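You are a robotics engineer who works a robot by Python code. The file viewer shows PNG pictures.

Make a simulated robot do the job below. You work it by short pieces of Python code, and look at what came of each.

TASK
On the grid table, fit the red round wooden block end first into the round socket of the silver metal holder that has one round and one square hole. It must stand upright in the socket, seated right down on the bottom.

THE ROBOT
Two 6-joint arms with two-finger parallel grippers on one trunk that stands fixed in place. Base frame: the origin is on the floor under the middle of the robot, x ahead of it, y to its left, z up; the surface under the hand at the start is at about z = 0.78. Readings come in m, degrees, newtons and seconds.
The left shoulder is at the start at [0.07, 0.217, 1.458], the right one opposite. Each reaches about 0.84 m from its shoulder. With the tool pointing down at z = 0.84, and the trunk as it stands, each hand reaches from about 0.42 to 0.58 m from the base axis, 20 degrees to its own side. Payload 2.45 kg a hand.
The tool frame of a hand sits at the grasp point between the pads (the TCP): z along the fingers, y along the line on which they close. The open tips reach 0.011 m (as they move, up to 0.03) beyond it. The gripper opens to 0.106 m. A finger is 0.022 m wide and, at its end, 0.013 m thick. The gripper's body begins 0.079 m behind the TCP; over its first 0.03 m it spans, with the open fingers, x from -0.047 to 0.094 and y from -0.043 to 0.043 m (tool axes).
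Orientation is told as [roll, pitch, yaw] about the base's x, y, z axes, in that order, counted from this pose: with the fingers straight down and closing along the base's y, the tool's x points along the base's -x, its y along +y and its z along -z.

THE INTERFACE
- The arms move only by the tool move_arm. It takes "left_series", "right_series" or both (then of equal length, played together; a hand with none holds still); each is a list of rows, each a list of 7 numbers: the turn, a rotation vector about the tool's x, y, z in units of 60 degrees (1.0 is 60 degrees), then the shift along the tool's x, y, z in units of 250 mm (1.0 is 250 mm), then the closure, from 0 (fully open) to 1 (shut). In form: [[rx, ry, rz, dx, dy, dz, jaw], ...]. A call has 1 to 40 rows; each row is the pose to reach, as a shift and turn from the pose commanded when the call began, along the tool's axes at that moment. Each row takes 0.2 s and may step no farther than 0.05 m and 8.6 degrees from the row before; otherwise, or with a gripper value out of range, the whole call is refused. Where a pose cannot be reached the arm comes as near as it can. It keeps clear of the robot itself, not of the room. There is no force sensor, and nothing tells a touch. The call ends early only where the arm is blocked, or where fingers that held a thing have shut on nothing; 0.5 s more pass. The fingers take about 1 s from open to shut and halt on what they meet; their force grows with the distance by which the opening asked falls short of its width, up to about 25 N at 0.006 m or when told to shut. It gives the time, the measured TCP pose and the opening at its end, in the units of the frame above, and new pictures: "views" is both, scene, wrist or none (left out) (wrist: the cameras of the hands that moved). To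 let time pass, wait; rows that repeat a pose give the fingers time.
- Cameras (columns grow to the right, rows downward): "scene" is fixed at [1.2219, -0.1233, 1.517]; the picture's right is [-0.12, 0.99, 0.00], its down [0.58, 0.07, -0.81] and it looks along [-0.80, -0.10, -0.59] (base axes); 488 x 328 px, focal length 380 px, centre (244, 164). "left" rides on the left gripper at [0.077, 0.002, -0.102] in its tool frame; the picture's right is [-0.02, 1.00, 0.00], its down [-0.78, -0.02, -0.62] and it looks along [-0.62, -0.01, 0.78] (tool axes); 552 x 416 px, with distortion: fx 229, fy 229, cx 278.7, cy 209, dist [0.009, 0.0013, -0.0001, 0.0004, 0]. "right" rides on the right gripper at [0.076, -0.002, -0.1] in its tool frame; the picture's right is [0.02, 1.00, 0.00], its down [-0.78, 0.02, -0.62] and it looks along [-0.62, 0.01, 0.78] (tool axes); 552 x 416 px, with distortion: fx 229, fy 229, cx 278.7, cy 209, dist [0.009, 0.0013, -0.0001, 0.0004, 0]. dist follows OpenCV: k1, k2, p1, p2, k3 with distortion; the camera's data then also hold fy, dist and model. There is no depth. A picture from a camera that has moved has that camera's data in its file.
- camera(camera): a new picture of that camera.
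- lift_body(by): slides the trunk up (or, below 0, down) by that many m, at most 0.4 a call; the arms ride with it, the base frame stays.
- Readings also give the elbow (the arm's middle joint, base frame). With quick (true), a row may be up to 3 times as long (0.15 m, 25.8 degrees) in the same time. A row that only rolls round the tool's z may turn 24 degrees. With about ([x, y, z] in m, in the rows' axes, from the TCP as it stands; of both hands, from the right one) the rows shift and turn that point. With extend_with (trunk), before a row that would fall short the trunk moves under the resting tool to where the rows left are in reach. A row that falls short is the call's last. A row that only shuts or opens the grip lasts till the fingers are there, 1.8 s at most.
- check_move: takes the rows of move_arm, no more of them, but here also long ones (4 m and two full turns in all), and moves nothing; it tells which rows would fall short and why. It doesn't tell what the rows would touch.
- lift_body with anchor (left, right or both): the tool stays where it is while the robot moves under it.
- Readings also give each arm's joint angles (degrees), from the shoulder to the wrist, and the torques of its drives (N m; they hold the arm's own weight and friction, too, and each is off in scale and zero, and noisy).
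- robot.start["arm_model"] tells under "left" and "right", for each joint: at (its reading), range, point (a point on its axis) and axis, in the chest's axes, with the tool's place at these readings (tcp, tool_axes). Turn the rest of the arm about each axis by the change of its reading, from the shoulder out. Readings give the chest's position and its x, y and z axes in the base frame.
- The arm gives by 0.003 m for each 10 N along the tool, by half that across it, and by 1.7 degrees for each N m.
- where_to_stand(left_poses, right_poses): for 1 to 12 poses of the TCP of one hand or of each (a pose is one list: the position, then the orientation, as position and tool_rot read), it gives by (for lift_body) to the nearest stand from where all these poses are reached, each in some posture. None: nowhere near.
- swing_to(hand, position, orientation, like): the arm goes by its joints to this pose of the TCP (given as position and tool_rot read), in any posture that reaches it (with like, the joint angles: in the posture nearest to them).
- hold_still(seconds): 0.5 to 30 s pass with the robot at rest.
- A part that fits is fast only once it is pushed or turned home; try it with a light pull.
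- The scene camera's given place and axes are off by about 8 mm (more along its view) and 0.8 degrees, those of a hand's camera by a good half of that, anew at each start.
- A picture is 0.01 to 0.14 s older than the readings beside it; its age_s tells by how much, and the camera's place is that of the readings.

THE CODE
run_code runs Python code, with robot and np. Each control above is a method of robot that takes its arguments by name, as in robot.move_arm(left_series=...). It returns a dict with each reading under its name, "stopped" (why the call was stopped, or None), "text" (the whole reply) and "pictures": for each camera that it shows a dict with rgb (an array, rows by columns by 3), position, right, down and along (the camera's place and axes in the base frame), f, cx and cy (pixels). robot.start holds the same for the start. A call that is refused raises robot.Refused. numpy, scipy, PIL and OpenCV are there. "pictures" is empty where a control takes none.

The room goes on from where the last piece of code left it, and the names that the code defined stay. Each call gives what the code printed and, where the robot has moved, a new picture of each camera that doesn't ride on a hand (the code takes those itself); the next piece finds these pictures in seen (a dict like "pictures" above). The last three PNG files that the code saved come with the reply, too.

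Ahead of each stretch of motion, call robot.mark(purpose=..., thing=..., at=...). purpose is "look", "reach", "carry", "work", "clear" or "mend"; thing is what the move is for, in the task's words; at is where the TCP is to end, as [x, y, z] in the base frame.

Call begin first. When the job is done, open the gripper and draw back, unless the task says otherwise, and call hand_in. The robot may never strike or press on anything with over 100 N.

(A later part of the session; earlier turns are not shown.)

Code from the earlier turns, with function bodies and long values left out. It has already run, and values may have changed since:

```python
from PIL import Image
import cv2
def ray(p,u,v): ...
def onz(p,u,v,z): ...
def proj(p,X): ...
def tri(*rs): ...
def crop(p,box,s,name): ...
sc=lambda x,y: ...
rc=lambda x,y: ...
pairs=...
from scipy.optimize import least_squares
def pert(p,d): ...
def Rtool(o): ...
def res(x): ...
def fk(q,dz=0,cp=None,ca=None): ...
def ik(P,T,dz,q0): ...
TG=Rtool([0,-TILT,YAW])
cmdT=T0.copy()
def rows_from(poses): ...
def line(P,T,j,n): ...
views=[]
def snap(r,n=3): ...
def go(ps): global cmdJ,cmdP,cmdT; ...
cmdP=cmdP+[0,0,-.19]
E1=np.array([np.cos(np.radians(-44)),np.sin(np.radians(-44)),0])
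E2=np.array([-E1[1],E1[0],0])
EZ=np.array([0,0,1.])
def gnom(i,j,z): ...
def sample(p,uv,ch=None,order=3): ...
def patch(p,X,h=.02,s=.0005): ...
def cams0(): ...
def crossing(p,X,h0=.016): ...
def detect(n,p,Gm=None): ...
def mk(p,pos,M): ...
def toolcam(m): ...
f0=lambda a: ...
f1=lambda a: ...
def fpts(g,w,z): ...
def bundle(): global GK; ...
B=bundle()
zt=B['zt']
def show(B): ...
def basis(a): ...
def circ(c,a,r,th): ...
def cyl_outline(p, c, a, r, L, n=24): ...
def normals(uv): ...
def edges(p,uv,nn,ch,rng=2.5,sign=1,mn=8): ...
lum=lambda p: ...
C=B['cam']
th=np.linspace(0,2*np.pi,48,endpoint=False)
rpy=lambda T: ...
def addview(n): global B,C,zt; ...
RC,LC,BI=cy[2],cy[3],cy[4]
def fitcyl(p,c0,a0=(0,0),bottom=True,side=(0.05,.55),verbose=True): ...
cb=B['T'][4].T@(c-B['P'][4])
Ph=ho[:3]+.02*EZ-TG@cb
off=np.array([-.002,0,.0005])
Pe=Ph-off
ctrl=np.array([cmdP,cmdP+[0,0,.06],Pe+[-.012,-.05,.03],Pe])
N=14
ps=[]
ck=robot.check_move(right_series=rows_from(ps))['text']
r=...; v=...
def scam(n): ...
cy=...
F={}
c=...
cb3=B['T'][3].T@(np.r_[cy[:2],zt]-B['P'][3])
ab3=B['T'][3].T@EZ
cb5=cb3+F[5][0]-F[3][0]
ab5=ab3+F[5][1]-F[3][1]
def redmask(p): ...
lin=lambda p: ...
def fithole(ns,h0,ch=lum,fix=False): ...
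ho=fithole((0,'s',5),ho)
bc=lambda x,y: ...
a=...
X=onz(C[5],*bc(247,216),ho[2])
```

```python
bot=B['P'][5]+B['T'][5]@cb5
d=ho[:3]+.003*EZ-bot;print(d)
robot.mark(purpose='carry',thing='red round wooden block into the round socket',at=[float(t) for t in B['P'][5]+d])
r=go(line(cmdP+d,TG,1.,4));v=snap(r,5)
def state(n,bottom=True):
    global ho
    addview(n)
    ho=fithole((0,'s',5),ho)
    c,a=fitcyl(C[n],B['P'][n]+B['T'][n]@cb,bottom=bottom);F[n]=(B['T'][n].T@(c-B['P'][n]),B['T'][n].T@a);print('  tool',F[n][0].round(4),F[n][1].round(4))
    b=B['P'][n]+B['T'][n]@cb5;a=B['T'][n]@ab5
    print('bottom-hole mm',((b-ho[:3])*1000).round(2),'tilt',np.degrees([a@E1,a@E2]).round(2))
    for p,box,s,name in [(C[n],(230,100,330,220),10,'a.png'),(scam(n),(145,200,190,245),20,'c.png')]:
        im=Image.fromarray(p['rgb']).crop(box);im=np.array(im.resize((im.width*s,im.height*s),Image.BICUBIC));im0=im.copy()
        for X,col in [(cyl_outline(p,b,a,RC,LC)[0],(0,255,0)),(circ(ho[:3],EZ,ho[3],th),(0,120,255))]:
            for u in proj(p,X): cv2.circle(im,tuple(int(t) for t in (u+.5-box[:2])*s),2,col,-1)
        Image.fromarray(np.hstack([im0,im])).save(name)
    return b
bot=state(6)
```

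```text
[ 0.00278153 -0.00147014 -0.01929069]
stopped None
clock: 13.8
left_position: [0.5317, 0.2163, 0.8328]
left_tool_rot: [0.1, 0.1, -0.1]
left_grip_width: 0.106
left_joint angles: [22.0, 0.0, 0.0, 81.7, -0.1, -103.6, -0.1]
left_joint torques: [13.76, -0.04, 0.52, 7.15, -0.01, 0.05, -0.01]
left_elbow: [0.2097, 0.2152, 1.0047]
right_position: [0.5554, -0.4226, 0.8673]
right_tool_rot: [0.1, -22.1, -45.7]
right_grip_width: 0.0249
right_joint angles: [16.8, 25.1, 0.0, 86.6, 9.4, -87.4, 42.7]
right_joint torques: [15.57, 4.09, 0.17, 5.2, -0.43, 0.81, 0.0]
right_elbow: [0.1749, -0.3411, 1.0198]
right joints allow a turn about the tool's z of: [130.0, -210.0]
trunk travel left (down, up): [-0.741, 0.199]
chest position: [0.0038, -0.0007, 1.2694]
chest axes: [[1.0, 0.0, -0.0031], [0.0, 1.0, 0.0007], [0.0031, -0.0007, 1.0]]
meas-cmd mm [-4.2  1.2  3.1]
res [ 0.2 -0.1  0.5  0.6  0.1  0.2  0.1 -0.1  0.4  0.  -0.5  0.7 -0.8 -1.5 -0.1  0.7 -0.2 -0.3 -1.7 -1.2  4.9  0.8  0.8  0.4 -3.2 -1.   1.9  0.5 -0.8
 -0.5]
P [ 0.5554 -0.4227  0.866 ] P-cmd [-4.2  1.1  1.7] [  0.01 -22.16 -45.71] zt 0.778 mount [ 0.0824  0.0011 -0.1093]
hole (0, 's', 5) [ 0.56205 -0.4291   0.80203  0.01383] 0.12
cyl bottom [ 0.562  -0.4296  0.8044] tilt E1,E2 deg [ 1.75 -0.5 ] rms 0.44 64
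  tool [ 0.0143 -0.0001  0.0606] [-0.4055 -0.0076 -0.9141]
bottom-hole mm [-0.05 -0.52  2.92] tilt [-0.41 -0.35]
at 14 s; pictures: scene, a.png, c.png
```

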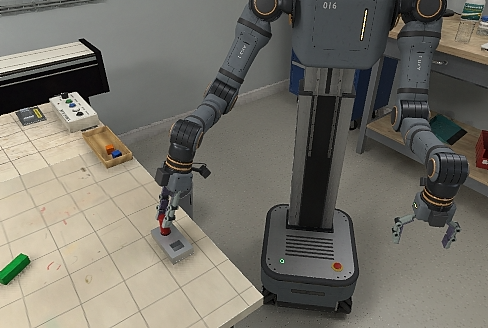

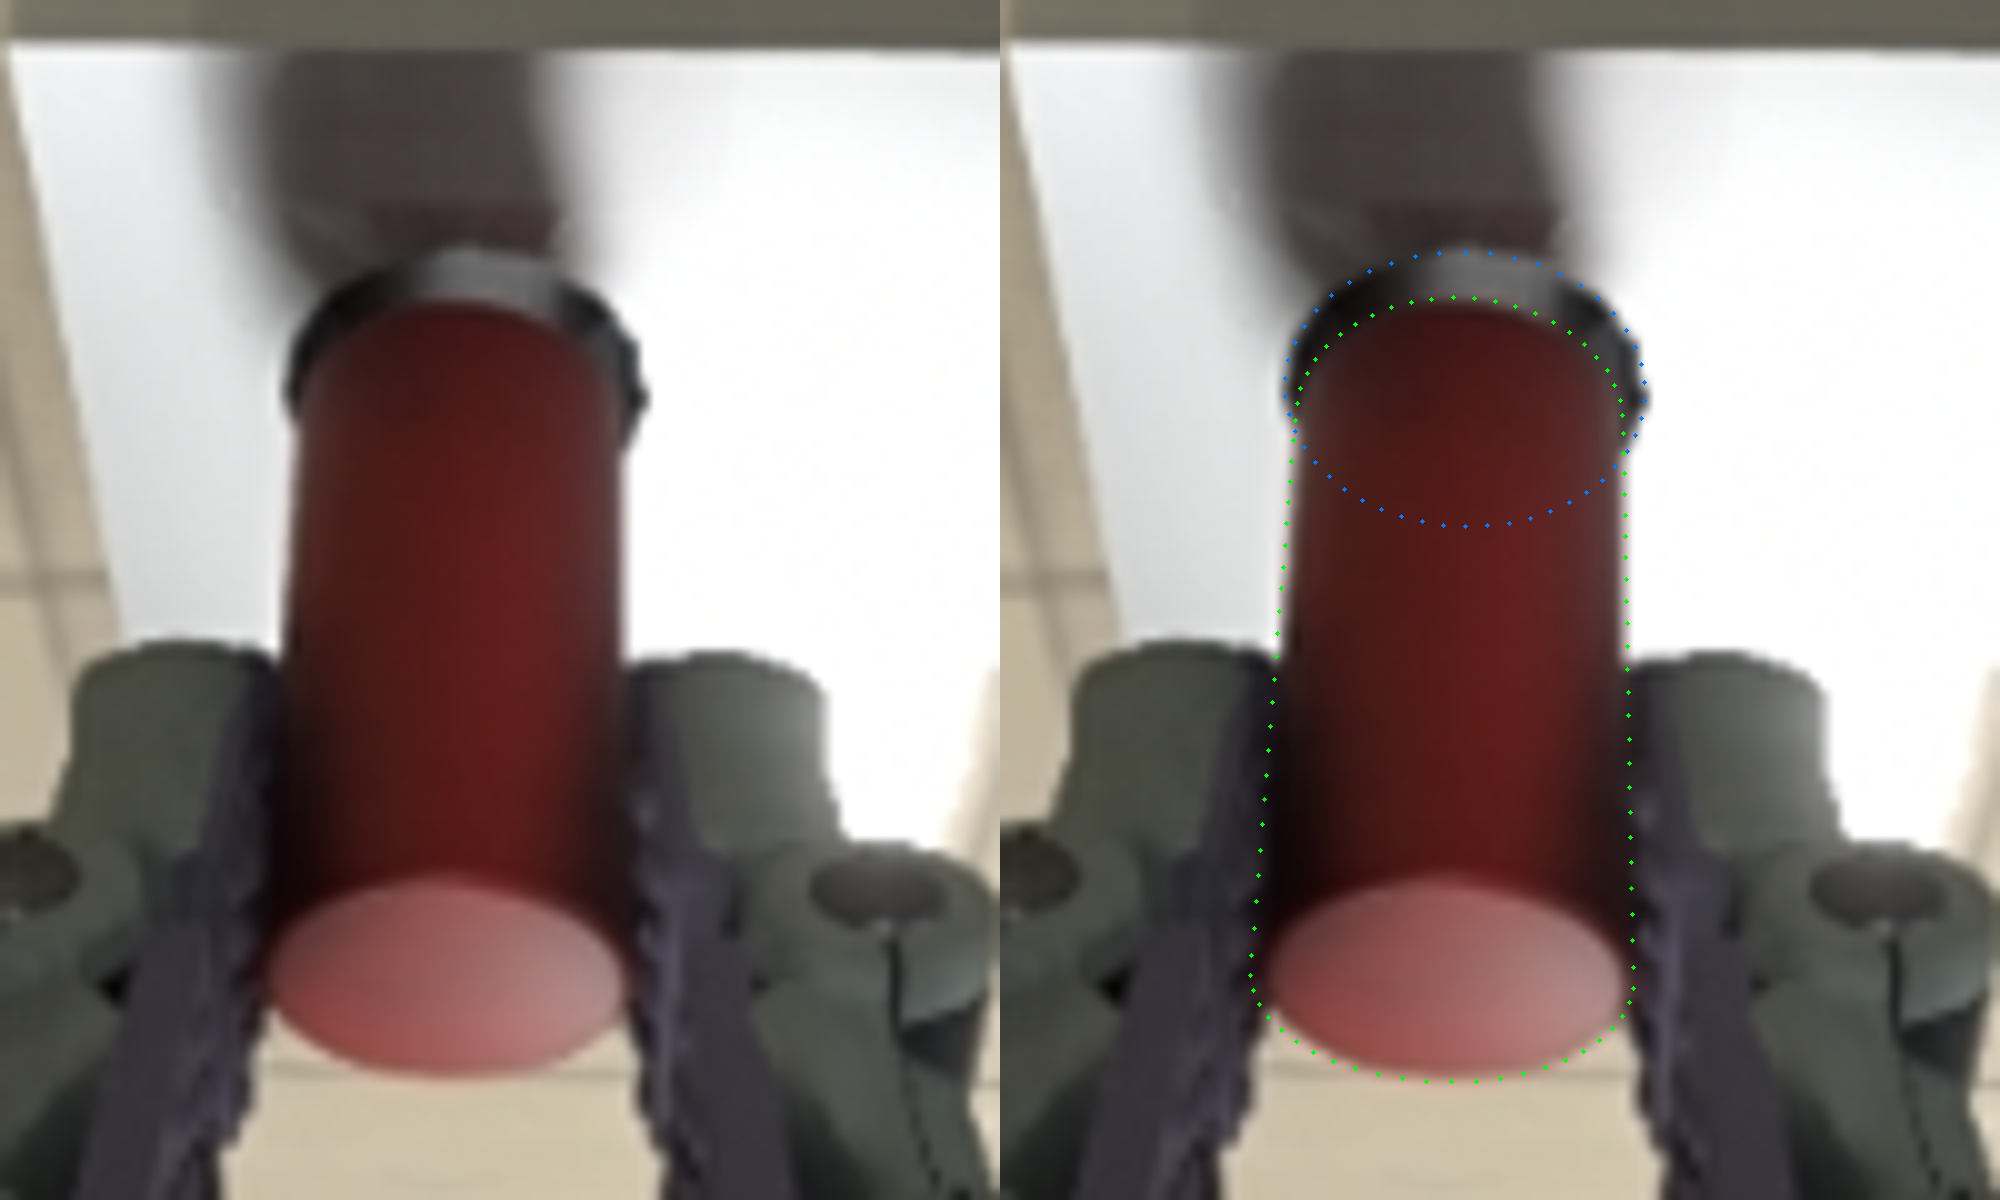

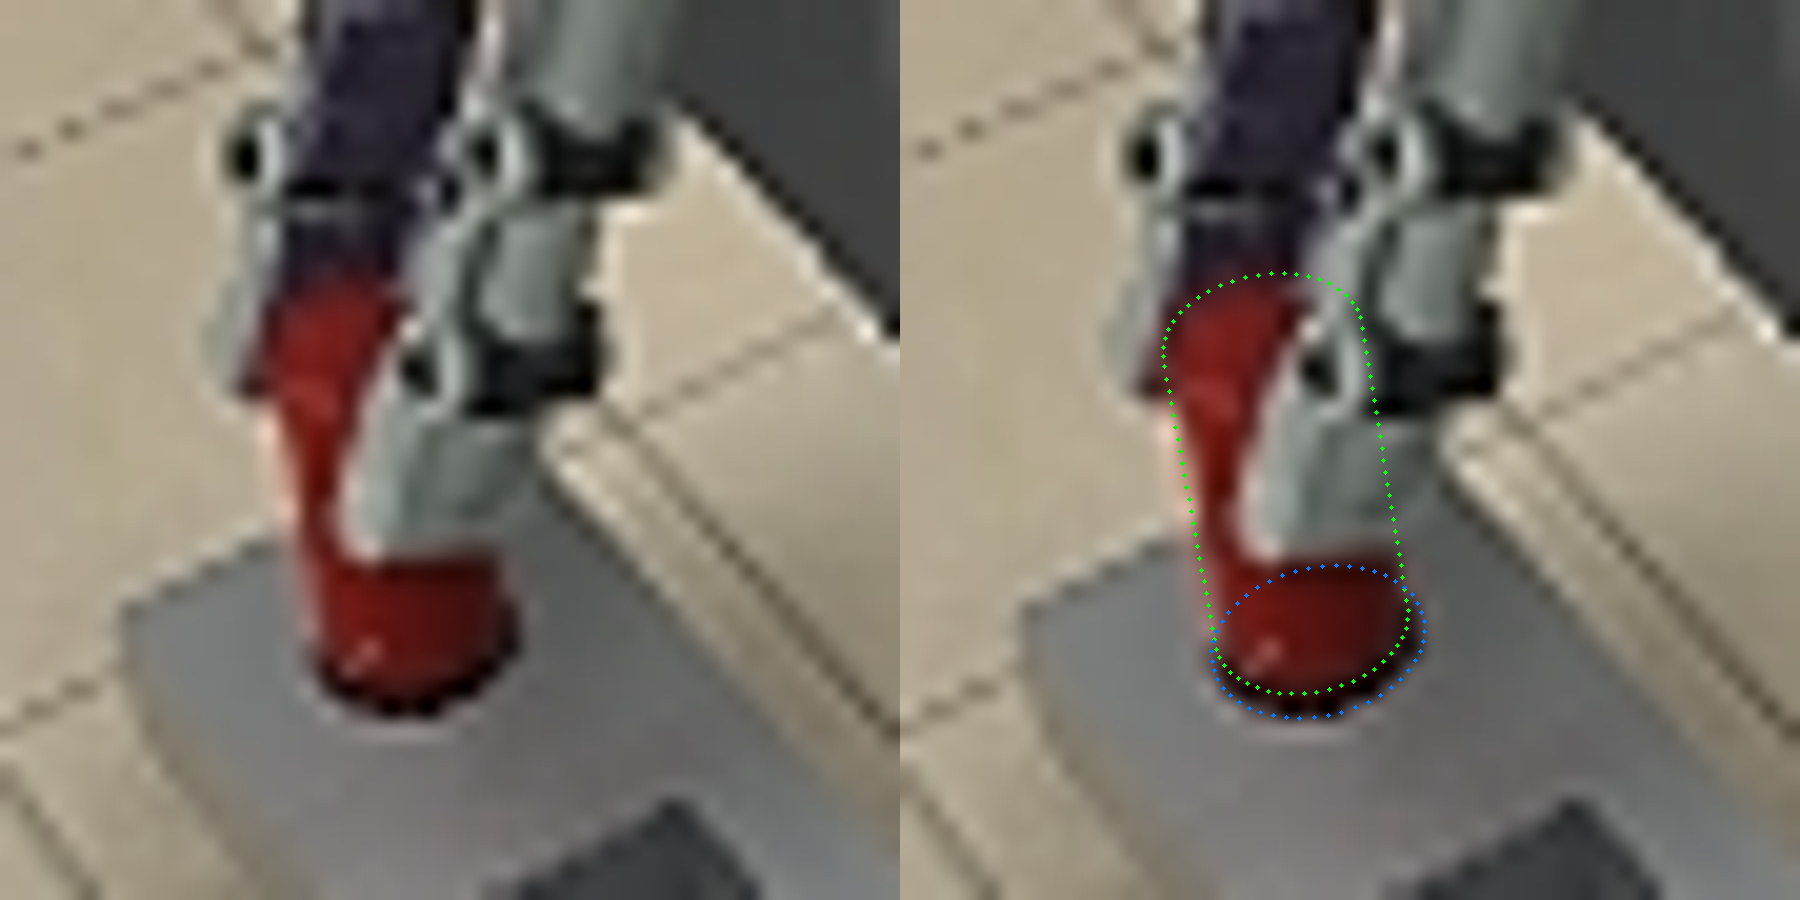

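```python
lat=np.array([.0001,.0006,0]);N=7;ps=[]
for i in range(1,N+1):
    t=i/N;s=t*t*(3-2*t)
    ps.append((cmdP+lat*min(1,i/1.5)-EZ*.023*s,TG,1.))
robot.mark(purpose='work',thing='red round wooden block, pressed down into the round socket',at=[float(t) for t in B['P'][6]+lat-.021*EZ])
r=go(ps);v=snap(r,5)
bot=state(7,bottom=False)
```

```text
stopped None
clock: 15.4
left_position: [0.5308, 0.2159, 0.833]
left_tool_rot: [0.1, 0.1, -0.1]
left_grip_width: 0.106
left_joint angles: [22.0, 0.0, 0.0, 81.6, -0.1, -103.5, -0.1]
left_joint torques: [14.56, -0.07, 0.27, 7.07, 0.06, 0.13, -0.01]
left_elbow: [0.2097, 0.2152, 1.0047]
right_position: [0.5553, -0.4201, 0.8458]
right_tool_rot: [0.1, -22.4, -45.8]
right_grip_width: 0.0249
right_joint angles: [16.0, 23.9, 0.0, 84.1, 8.2, -84.0, 42.6]
right_joint torques: [12.85, 3.81, 0.22, 3.93, -0.04, 0.5, -0.04]
right_elbow: [0.1726, -0.3368, 1.0163]
right joints allow a turn about the tool's z of: [130.0, -210.0]
trunk travel left (down, up): [-0.741, 0.199]
chest position: [0.0026, -0.0002, 1.268]
chest axes: [[1.0, 0.0, -0.0023], [0.0, 1.0, 0.0002], [0.0023, -0.0002, 1.0]]
meas-cmd mm [-4.4  3.1  4.6]
res [-0.3  0.1  0.3 -0.8 -0.2  0.8  0.8  0.1 -1.4 -0.1 -0.6 -2.4 -0.6  0.4 -0.3  0.   0.9  0.6  0.8  1.7  3.6  0.2 -3.1 -1.2 -0.  -0.2]
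P [ 0.5553 -0.4213  0.8453] P-cmd [-4.4  1.9  4. ] [  0.09 -22.35 -45.78] zt 0.778 mount [ 0.0824  0.0011 -0.1093]
hole (0, 's', 5) [ 0.56218 -0.42908  0.80199  0.01383] 0.12
cyl bottom [ 0.556  -0.4235  0.7875] tilt E1,E2 deg [3.8  0.73] rms 0.82 50
  tool [ 0.02   -0.0012  0.0542] [-0.4403  0.0162 -0.8977]
bottom-hole mm [ -0.04   0.81 -17.71] tilt [-0.6  -0.41]
at 15 s; pictures: scene, a.png, c.png
```

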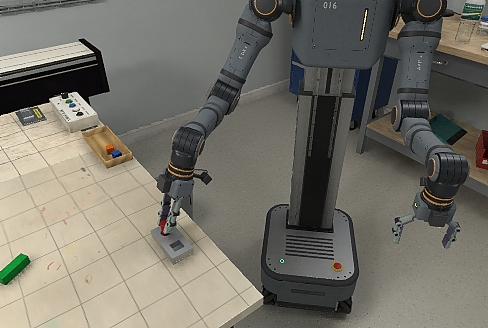

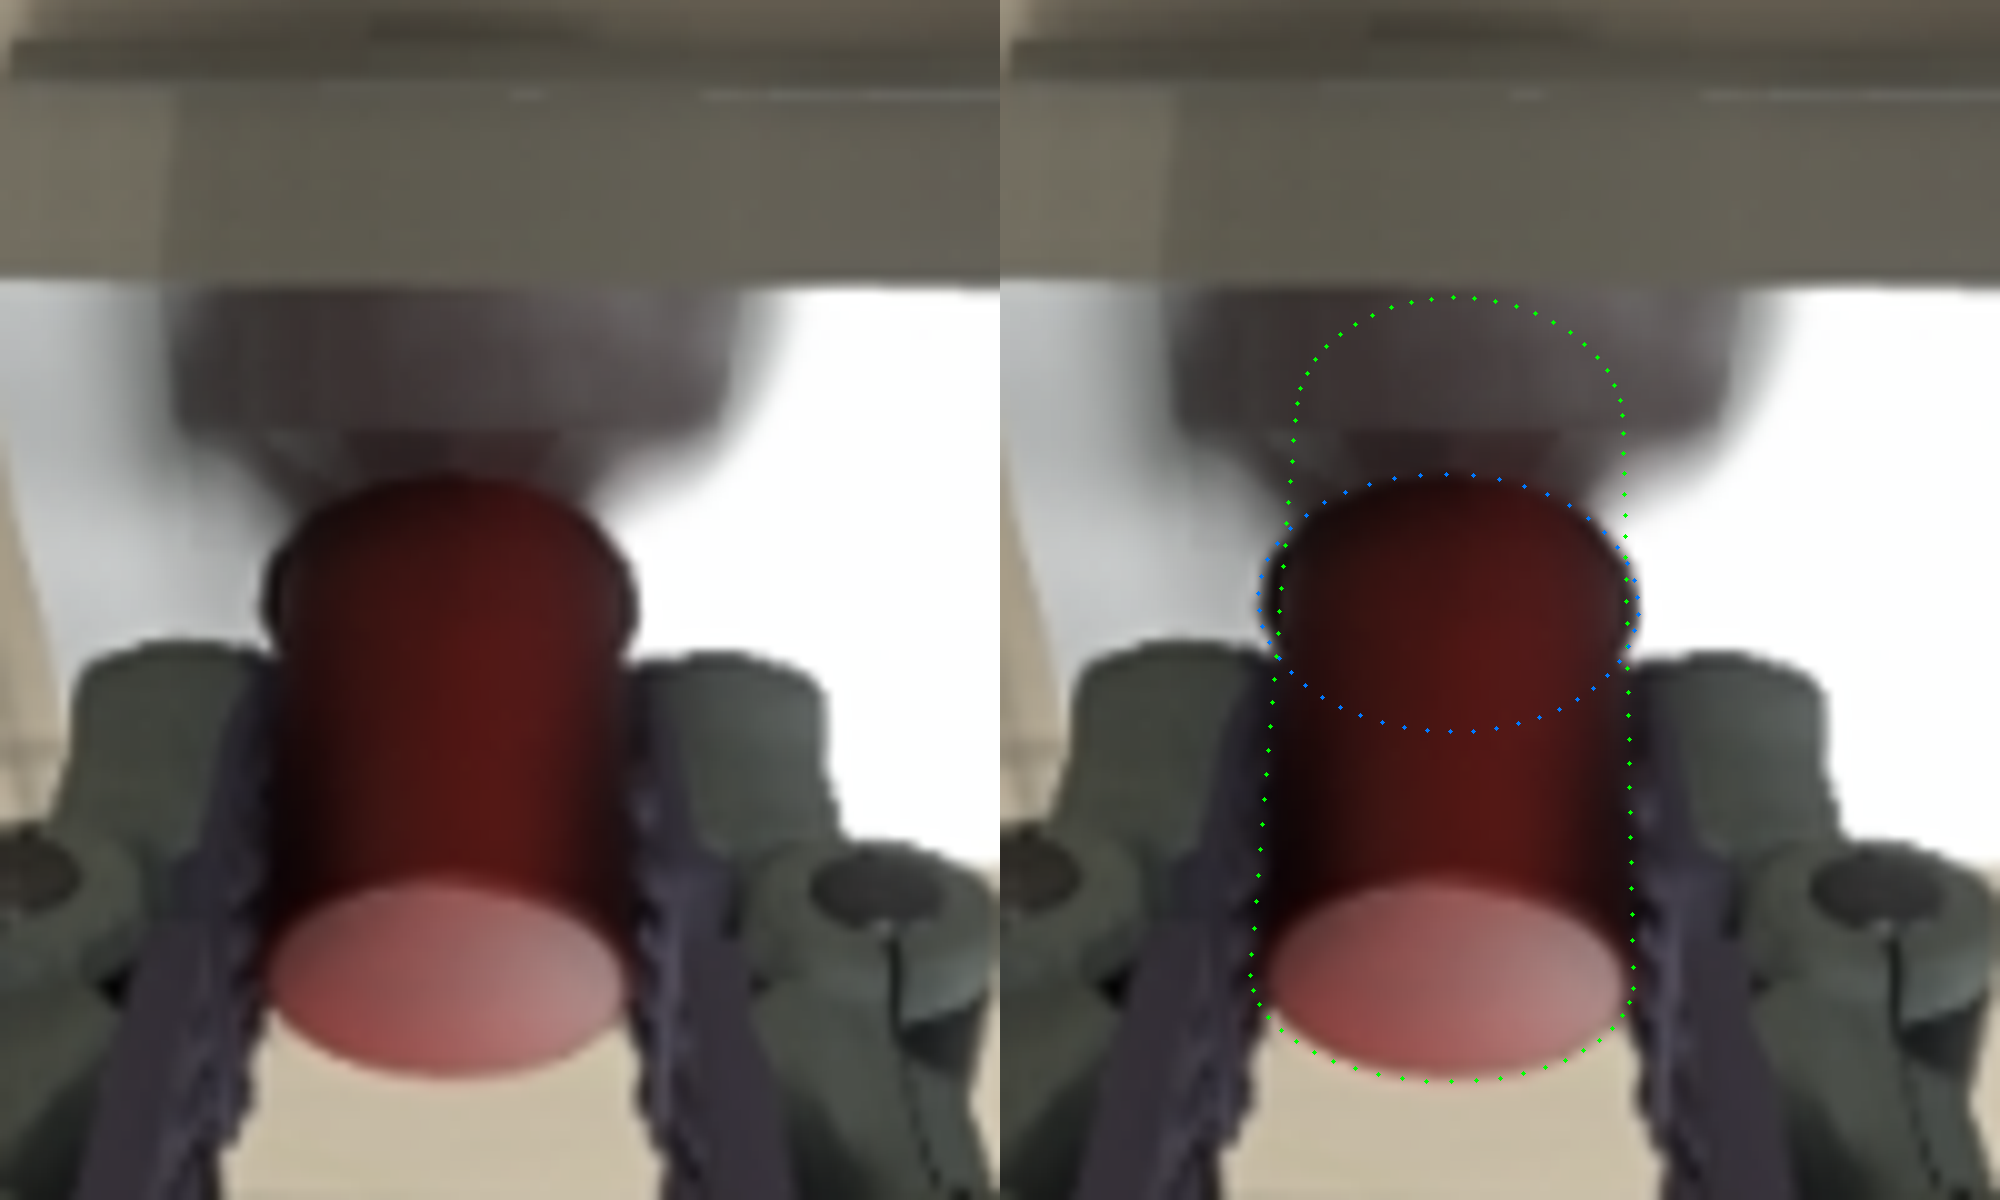

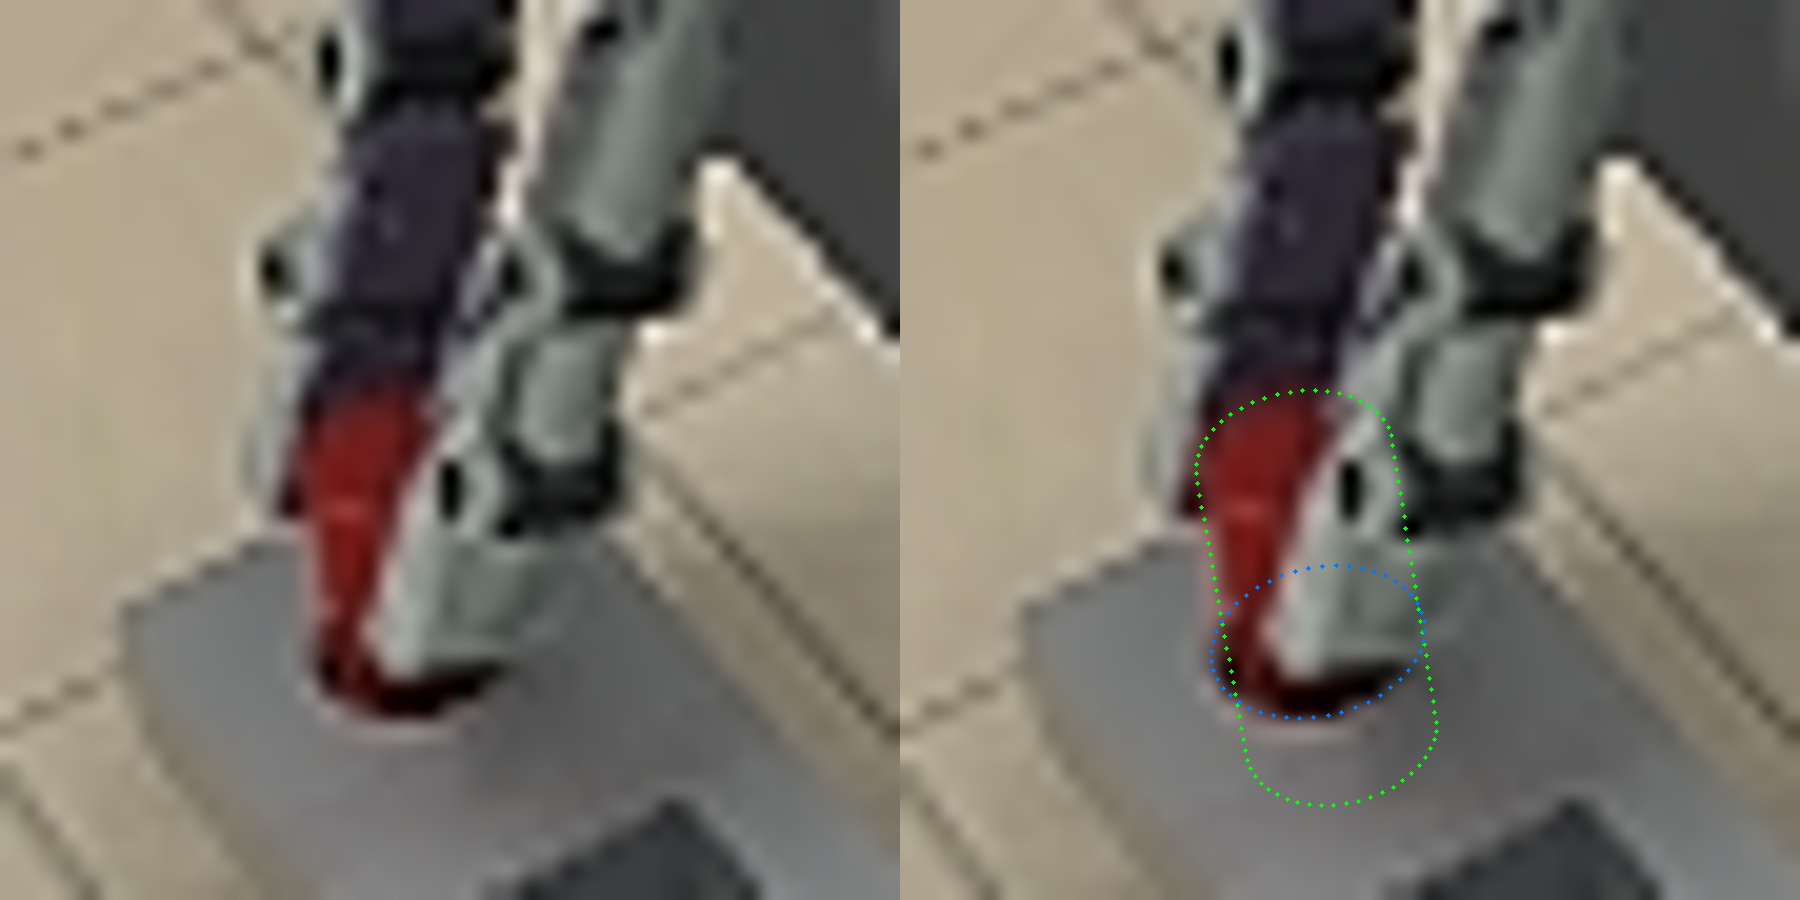

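```python
Pe=cmdP-TG[:,2]*.09+EZ*.01
robot.mark(purpose='clear',thing='red round wooden block',at=[float(t) for t in Pe+[-.004,.001,.002]])
ps=[(cmdP.copy(),TG,.5)];N=6
for i in range(1,N+1):
    t=i/N;s=t*t*(3-2*t)
    ps.append((cmdP+(Pe-cmdP)*s,TG,.5*(1-t)))
r=go(ps);v=snap(r,5);addview(8)
n=8;b=np.r_[ho[:2],.7843]
for p,box,s,name in [(C[n],(220,100,380,220),6,'a.png'),(scam(n),(140,205,200,270),14,'c.png')]:
    im=Image.fromarray(p['rgb']).crop(box);im=np.array(im.resize((im.width*s,im.height*s),Image.BICUBIC));im0=im.copy()
    for X,col in [(circ(b+LC*EZ,EZ,RC,th),(0,255,0)),(circ(ho[:3],EZ,ho[3],th),(0,120,255))]:
        for u in proj(p,X): cv2.circle(im,tuple(int(t) for t in (u+.5-box[:2])*s),1,col,-1)
    Image.fromarray(np.hstack([im0,im])).save(name)
```

```text
stopped None
clock: 17.8
left_position: [0.5315, 0.2168, 0.8315]
left_tool_rot: [0.1, 0.1, -0.1]
left_grip_width: 0.106
left_joint angles: [22.0, 0.0, 0.0, 81.6, -0.1, -103.6, -0.1]
left_joint torques: [13.48, 0.06, 0.36, 7.38, 0.03, 0.02, -0.06]
left_elbow: [0.2097, 0.2152, 1.0047]
right_position: [0.5318, -0.3972, 0.9354]
right_tool_rot: [-0.3, -21.9, -45.7]
right_grip_width: 0.1058
right_joint angles: [15.9, 27.3, 0.0, 101.3, 11.8, -101.2, 45.8]
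right_joint torques: [14.93, 3.81, 0.16, 4.36, -0.39, 0.58, -0.04]
right_elbow: [0.1727, -0.3529, 1.0211]
right joints allow a turn about the tool's z of: [120.0, -210.0]
trunk travel left (down, up): [-0.741, 0.199]
chest position: [0.004, -0.0008, 1.2687]
chest axes: [[1.0, 0.0, -0.003], [0.0, 1.0, 0.0007], [0.003, -0.0007, 1.0]]
meas-cmd mm [-4.5  1.7  0.7]
res [ 0.1 -0.2  0.2  0.   0.1  0.1  0.4 -0.1 -0.1  0.4 -0.2  0.1  0.1 -0.1 -1.8 -1.1 -0.6 -1.3 -0.3 -0.9 -0.2  0.4 -0.4  0.7  2.   0.3  4.   2.5 -0.3
 -0.2  0.   0.1 -0.   0.1]
P [ 0.5318 -0.3971  0.936 ] P-cmd [-4.4  1.8  1.4] [ -0.23 -22.04 -45.69] zt 0.7779 mount [ 0.0824  0.0011 -0.1093]
at 18 s; pictures: scene, a.png, c.png
```

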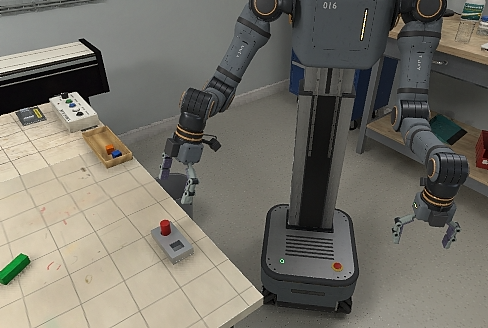

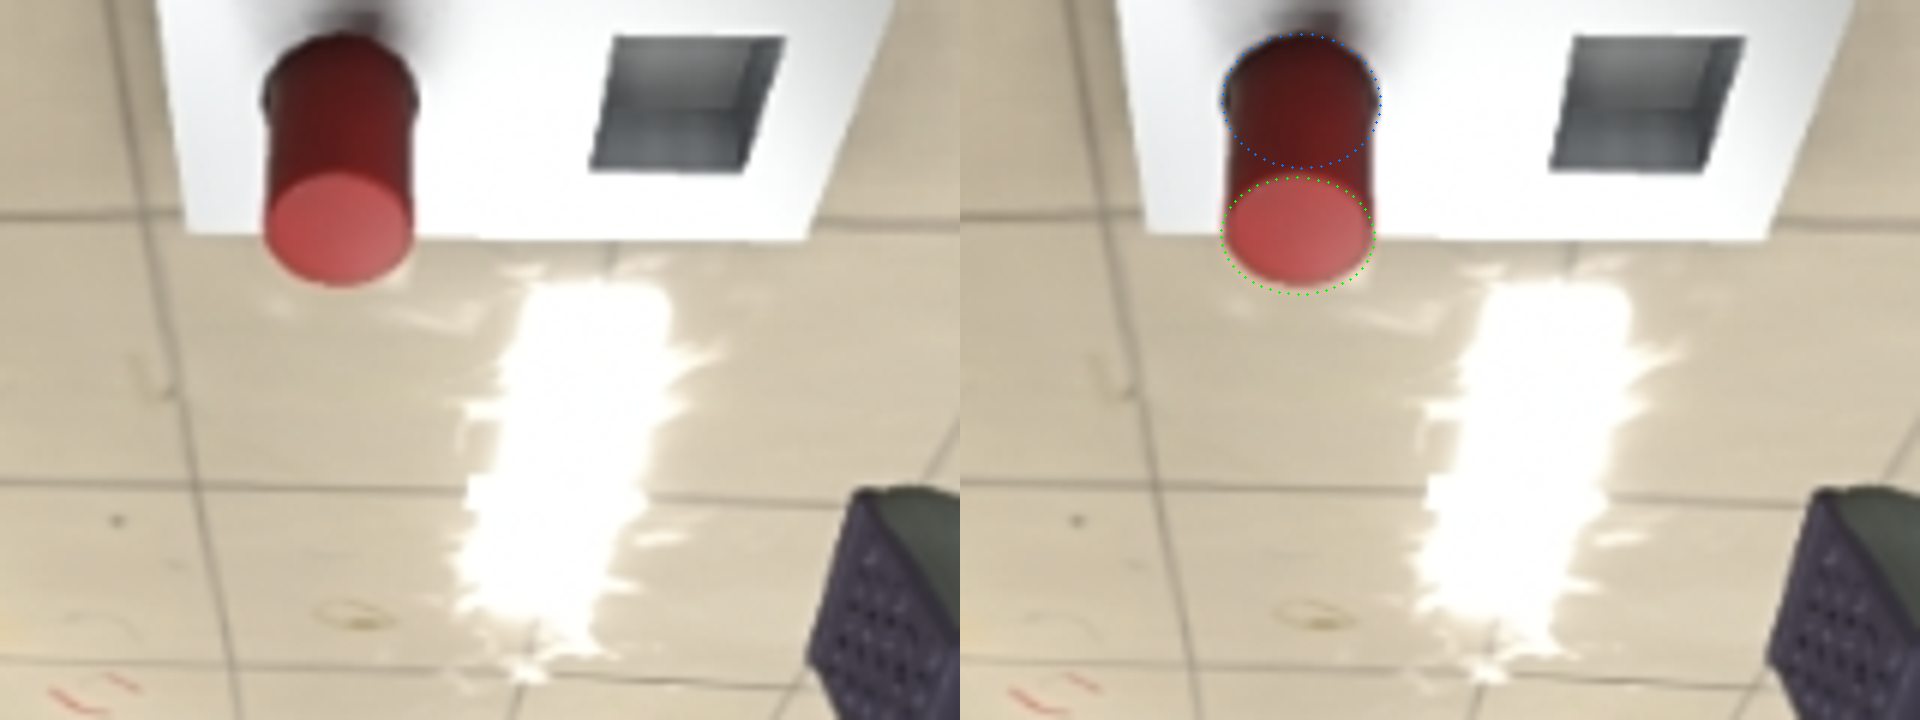

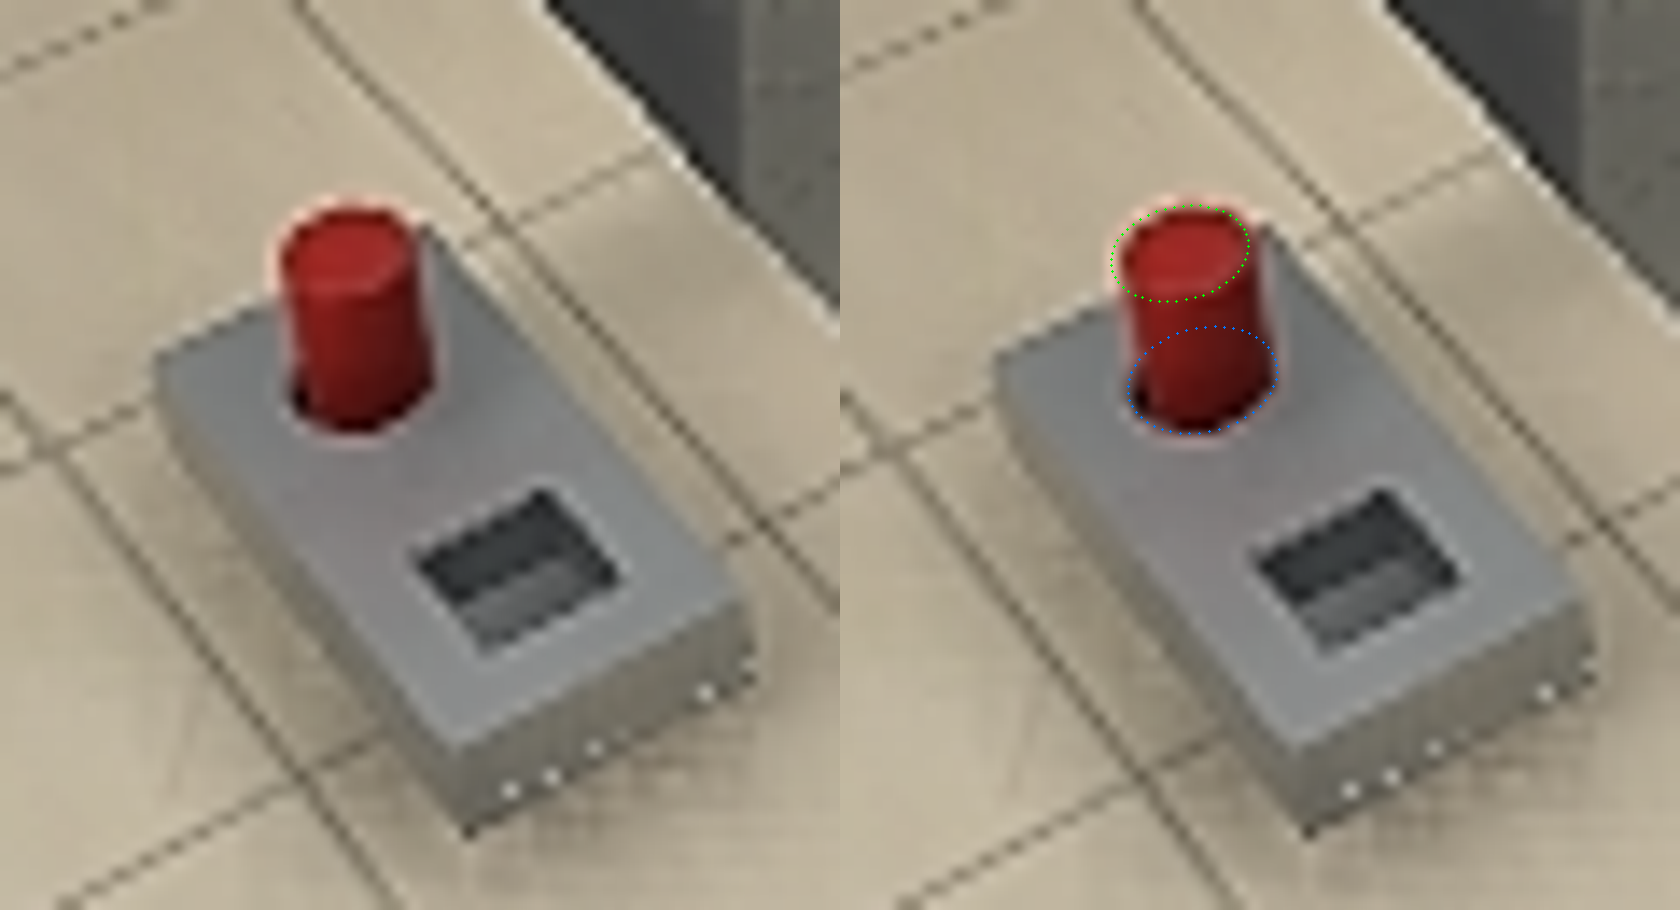

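Request:
hand_in()

```text
Handed in.
```

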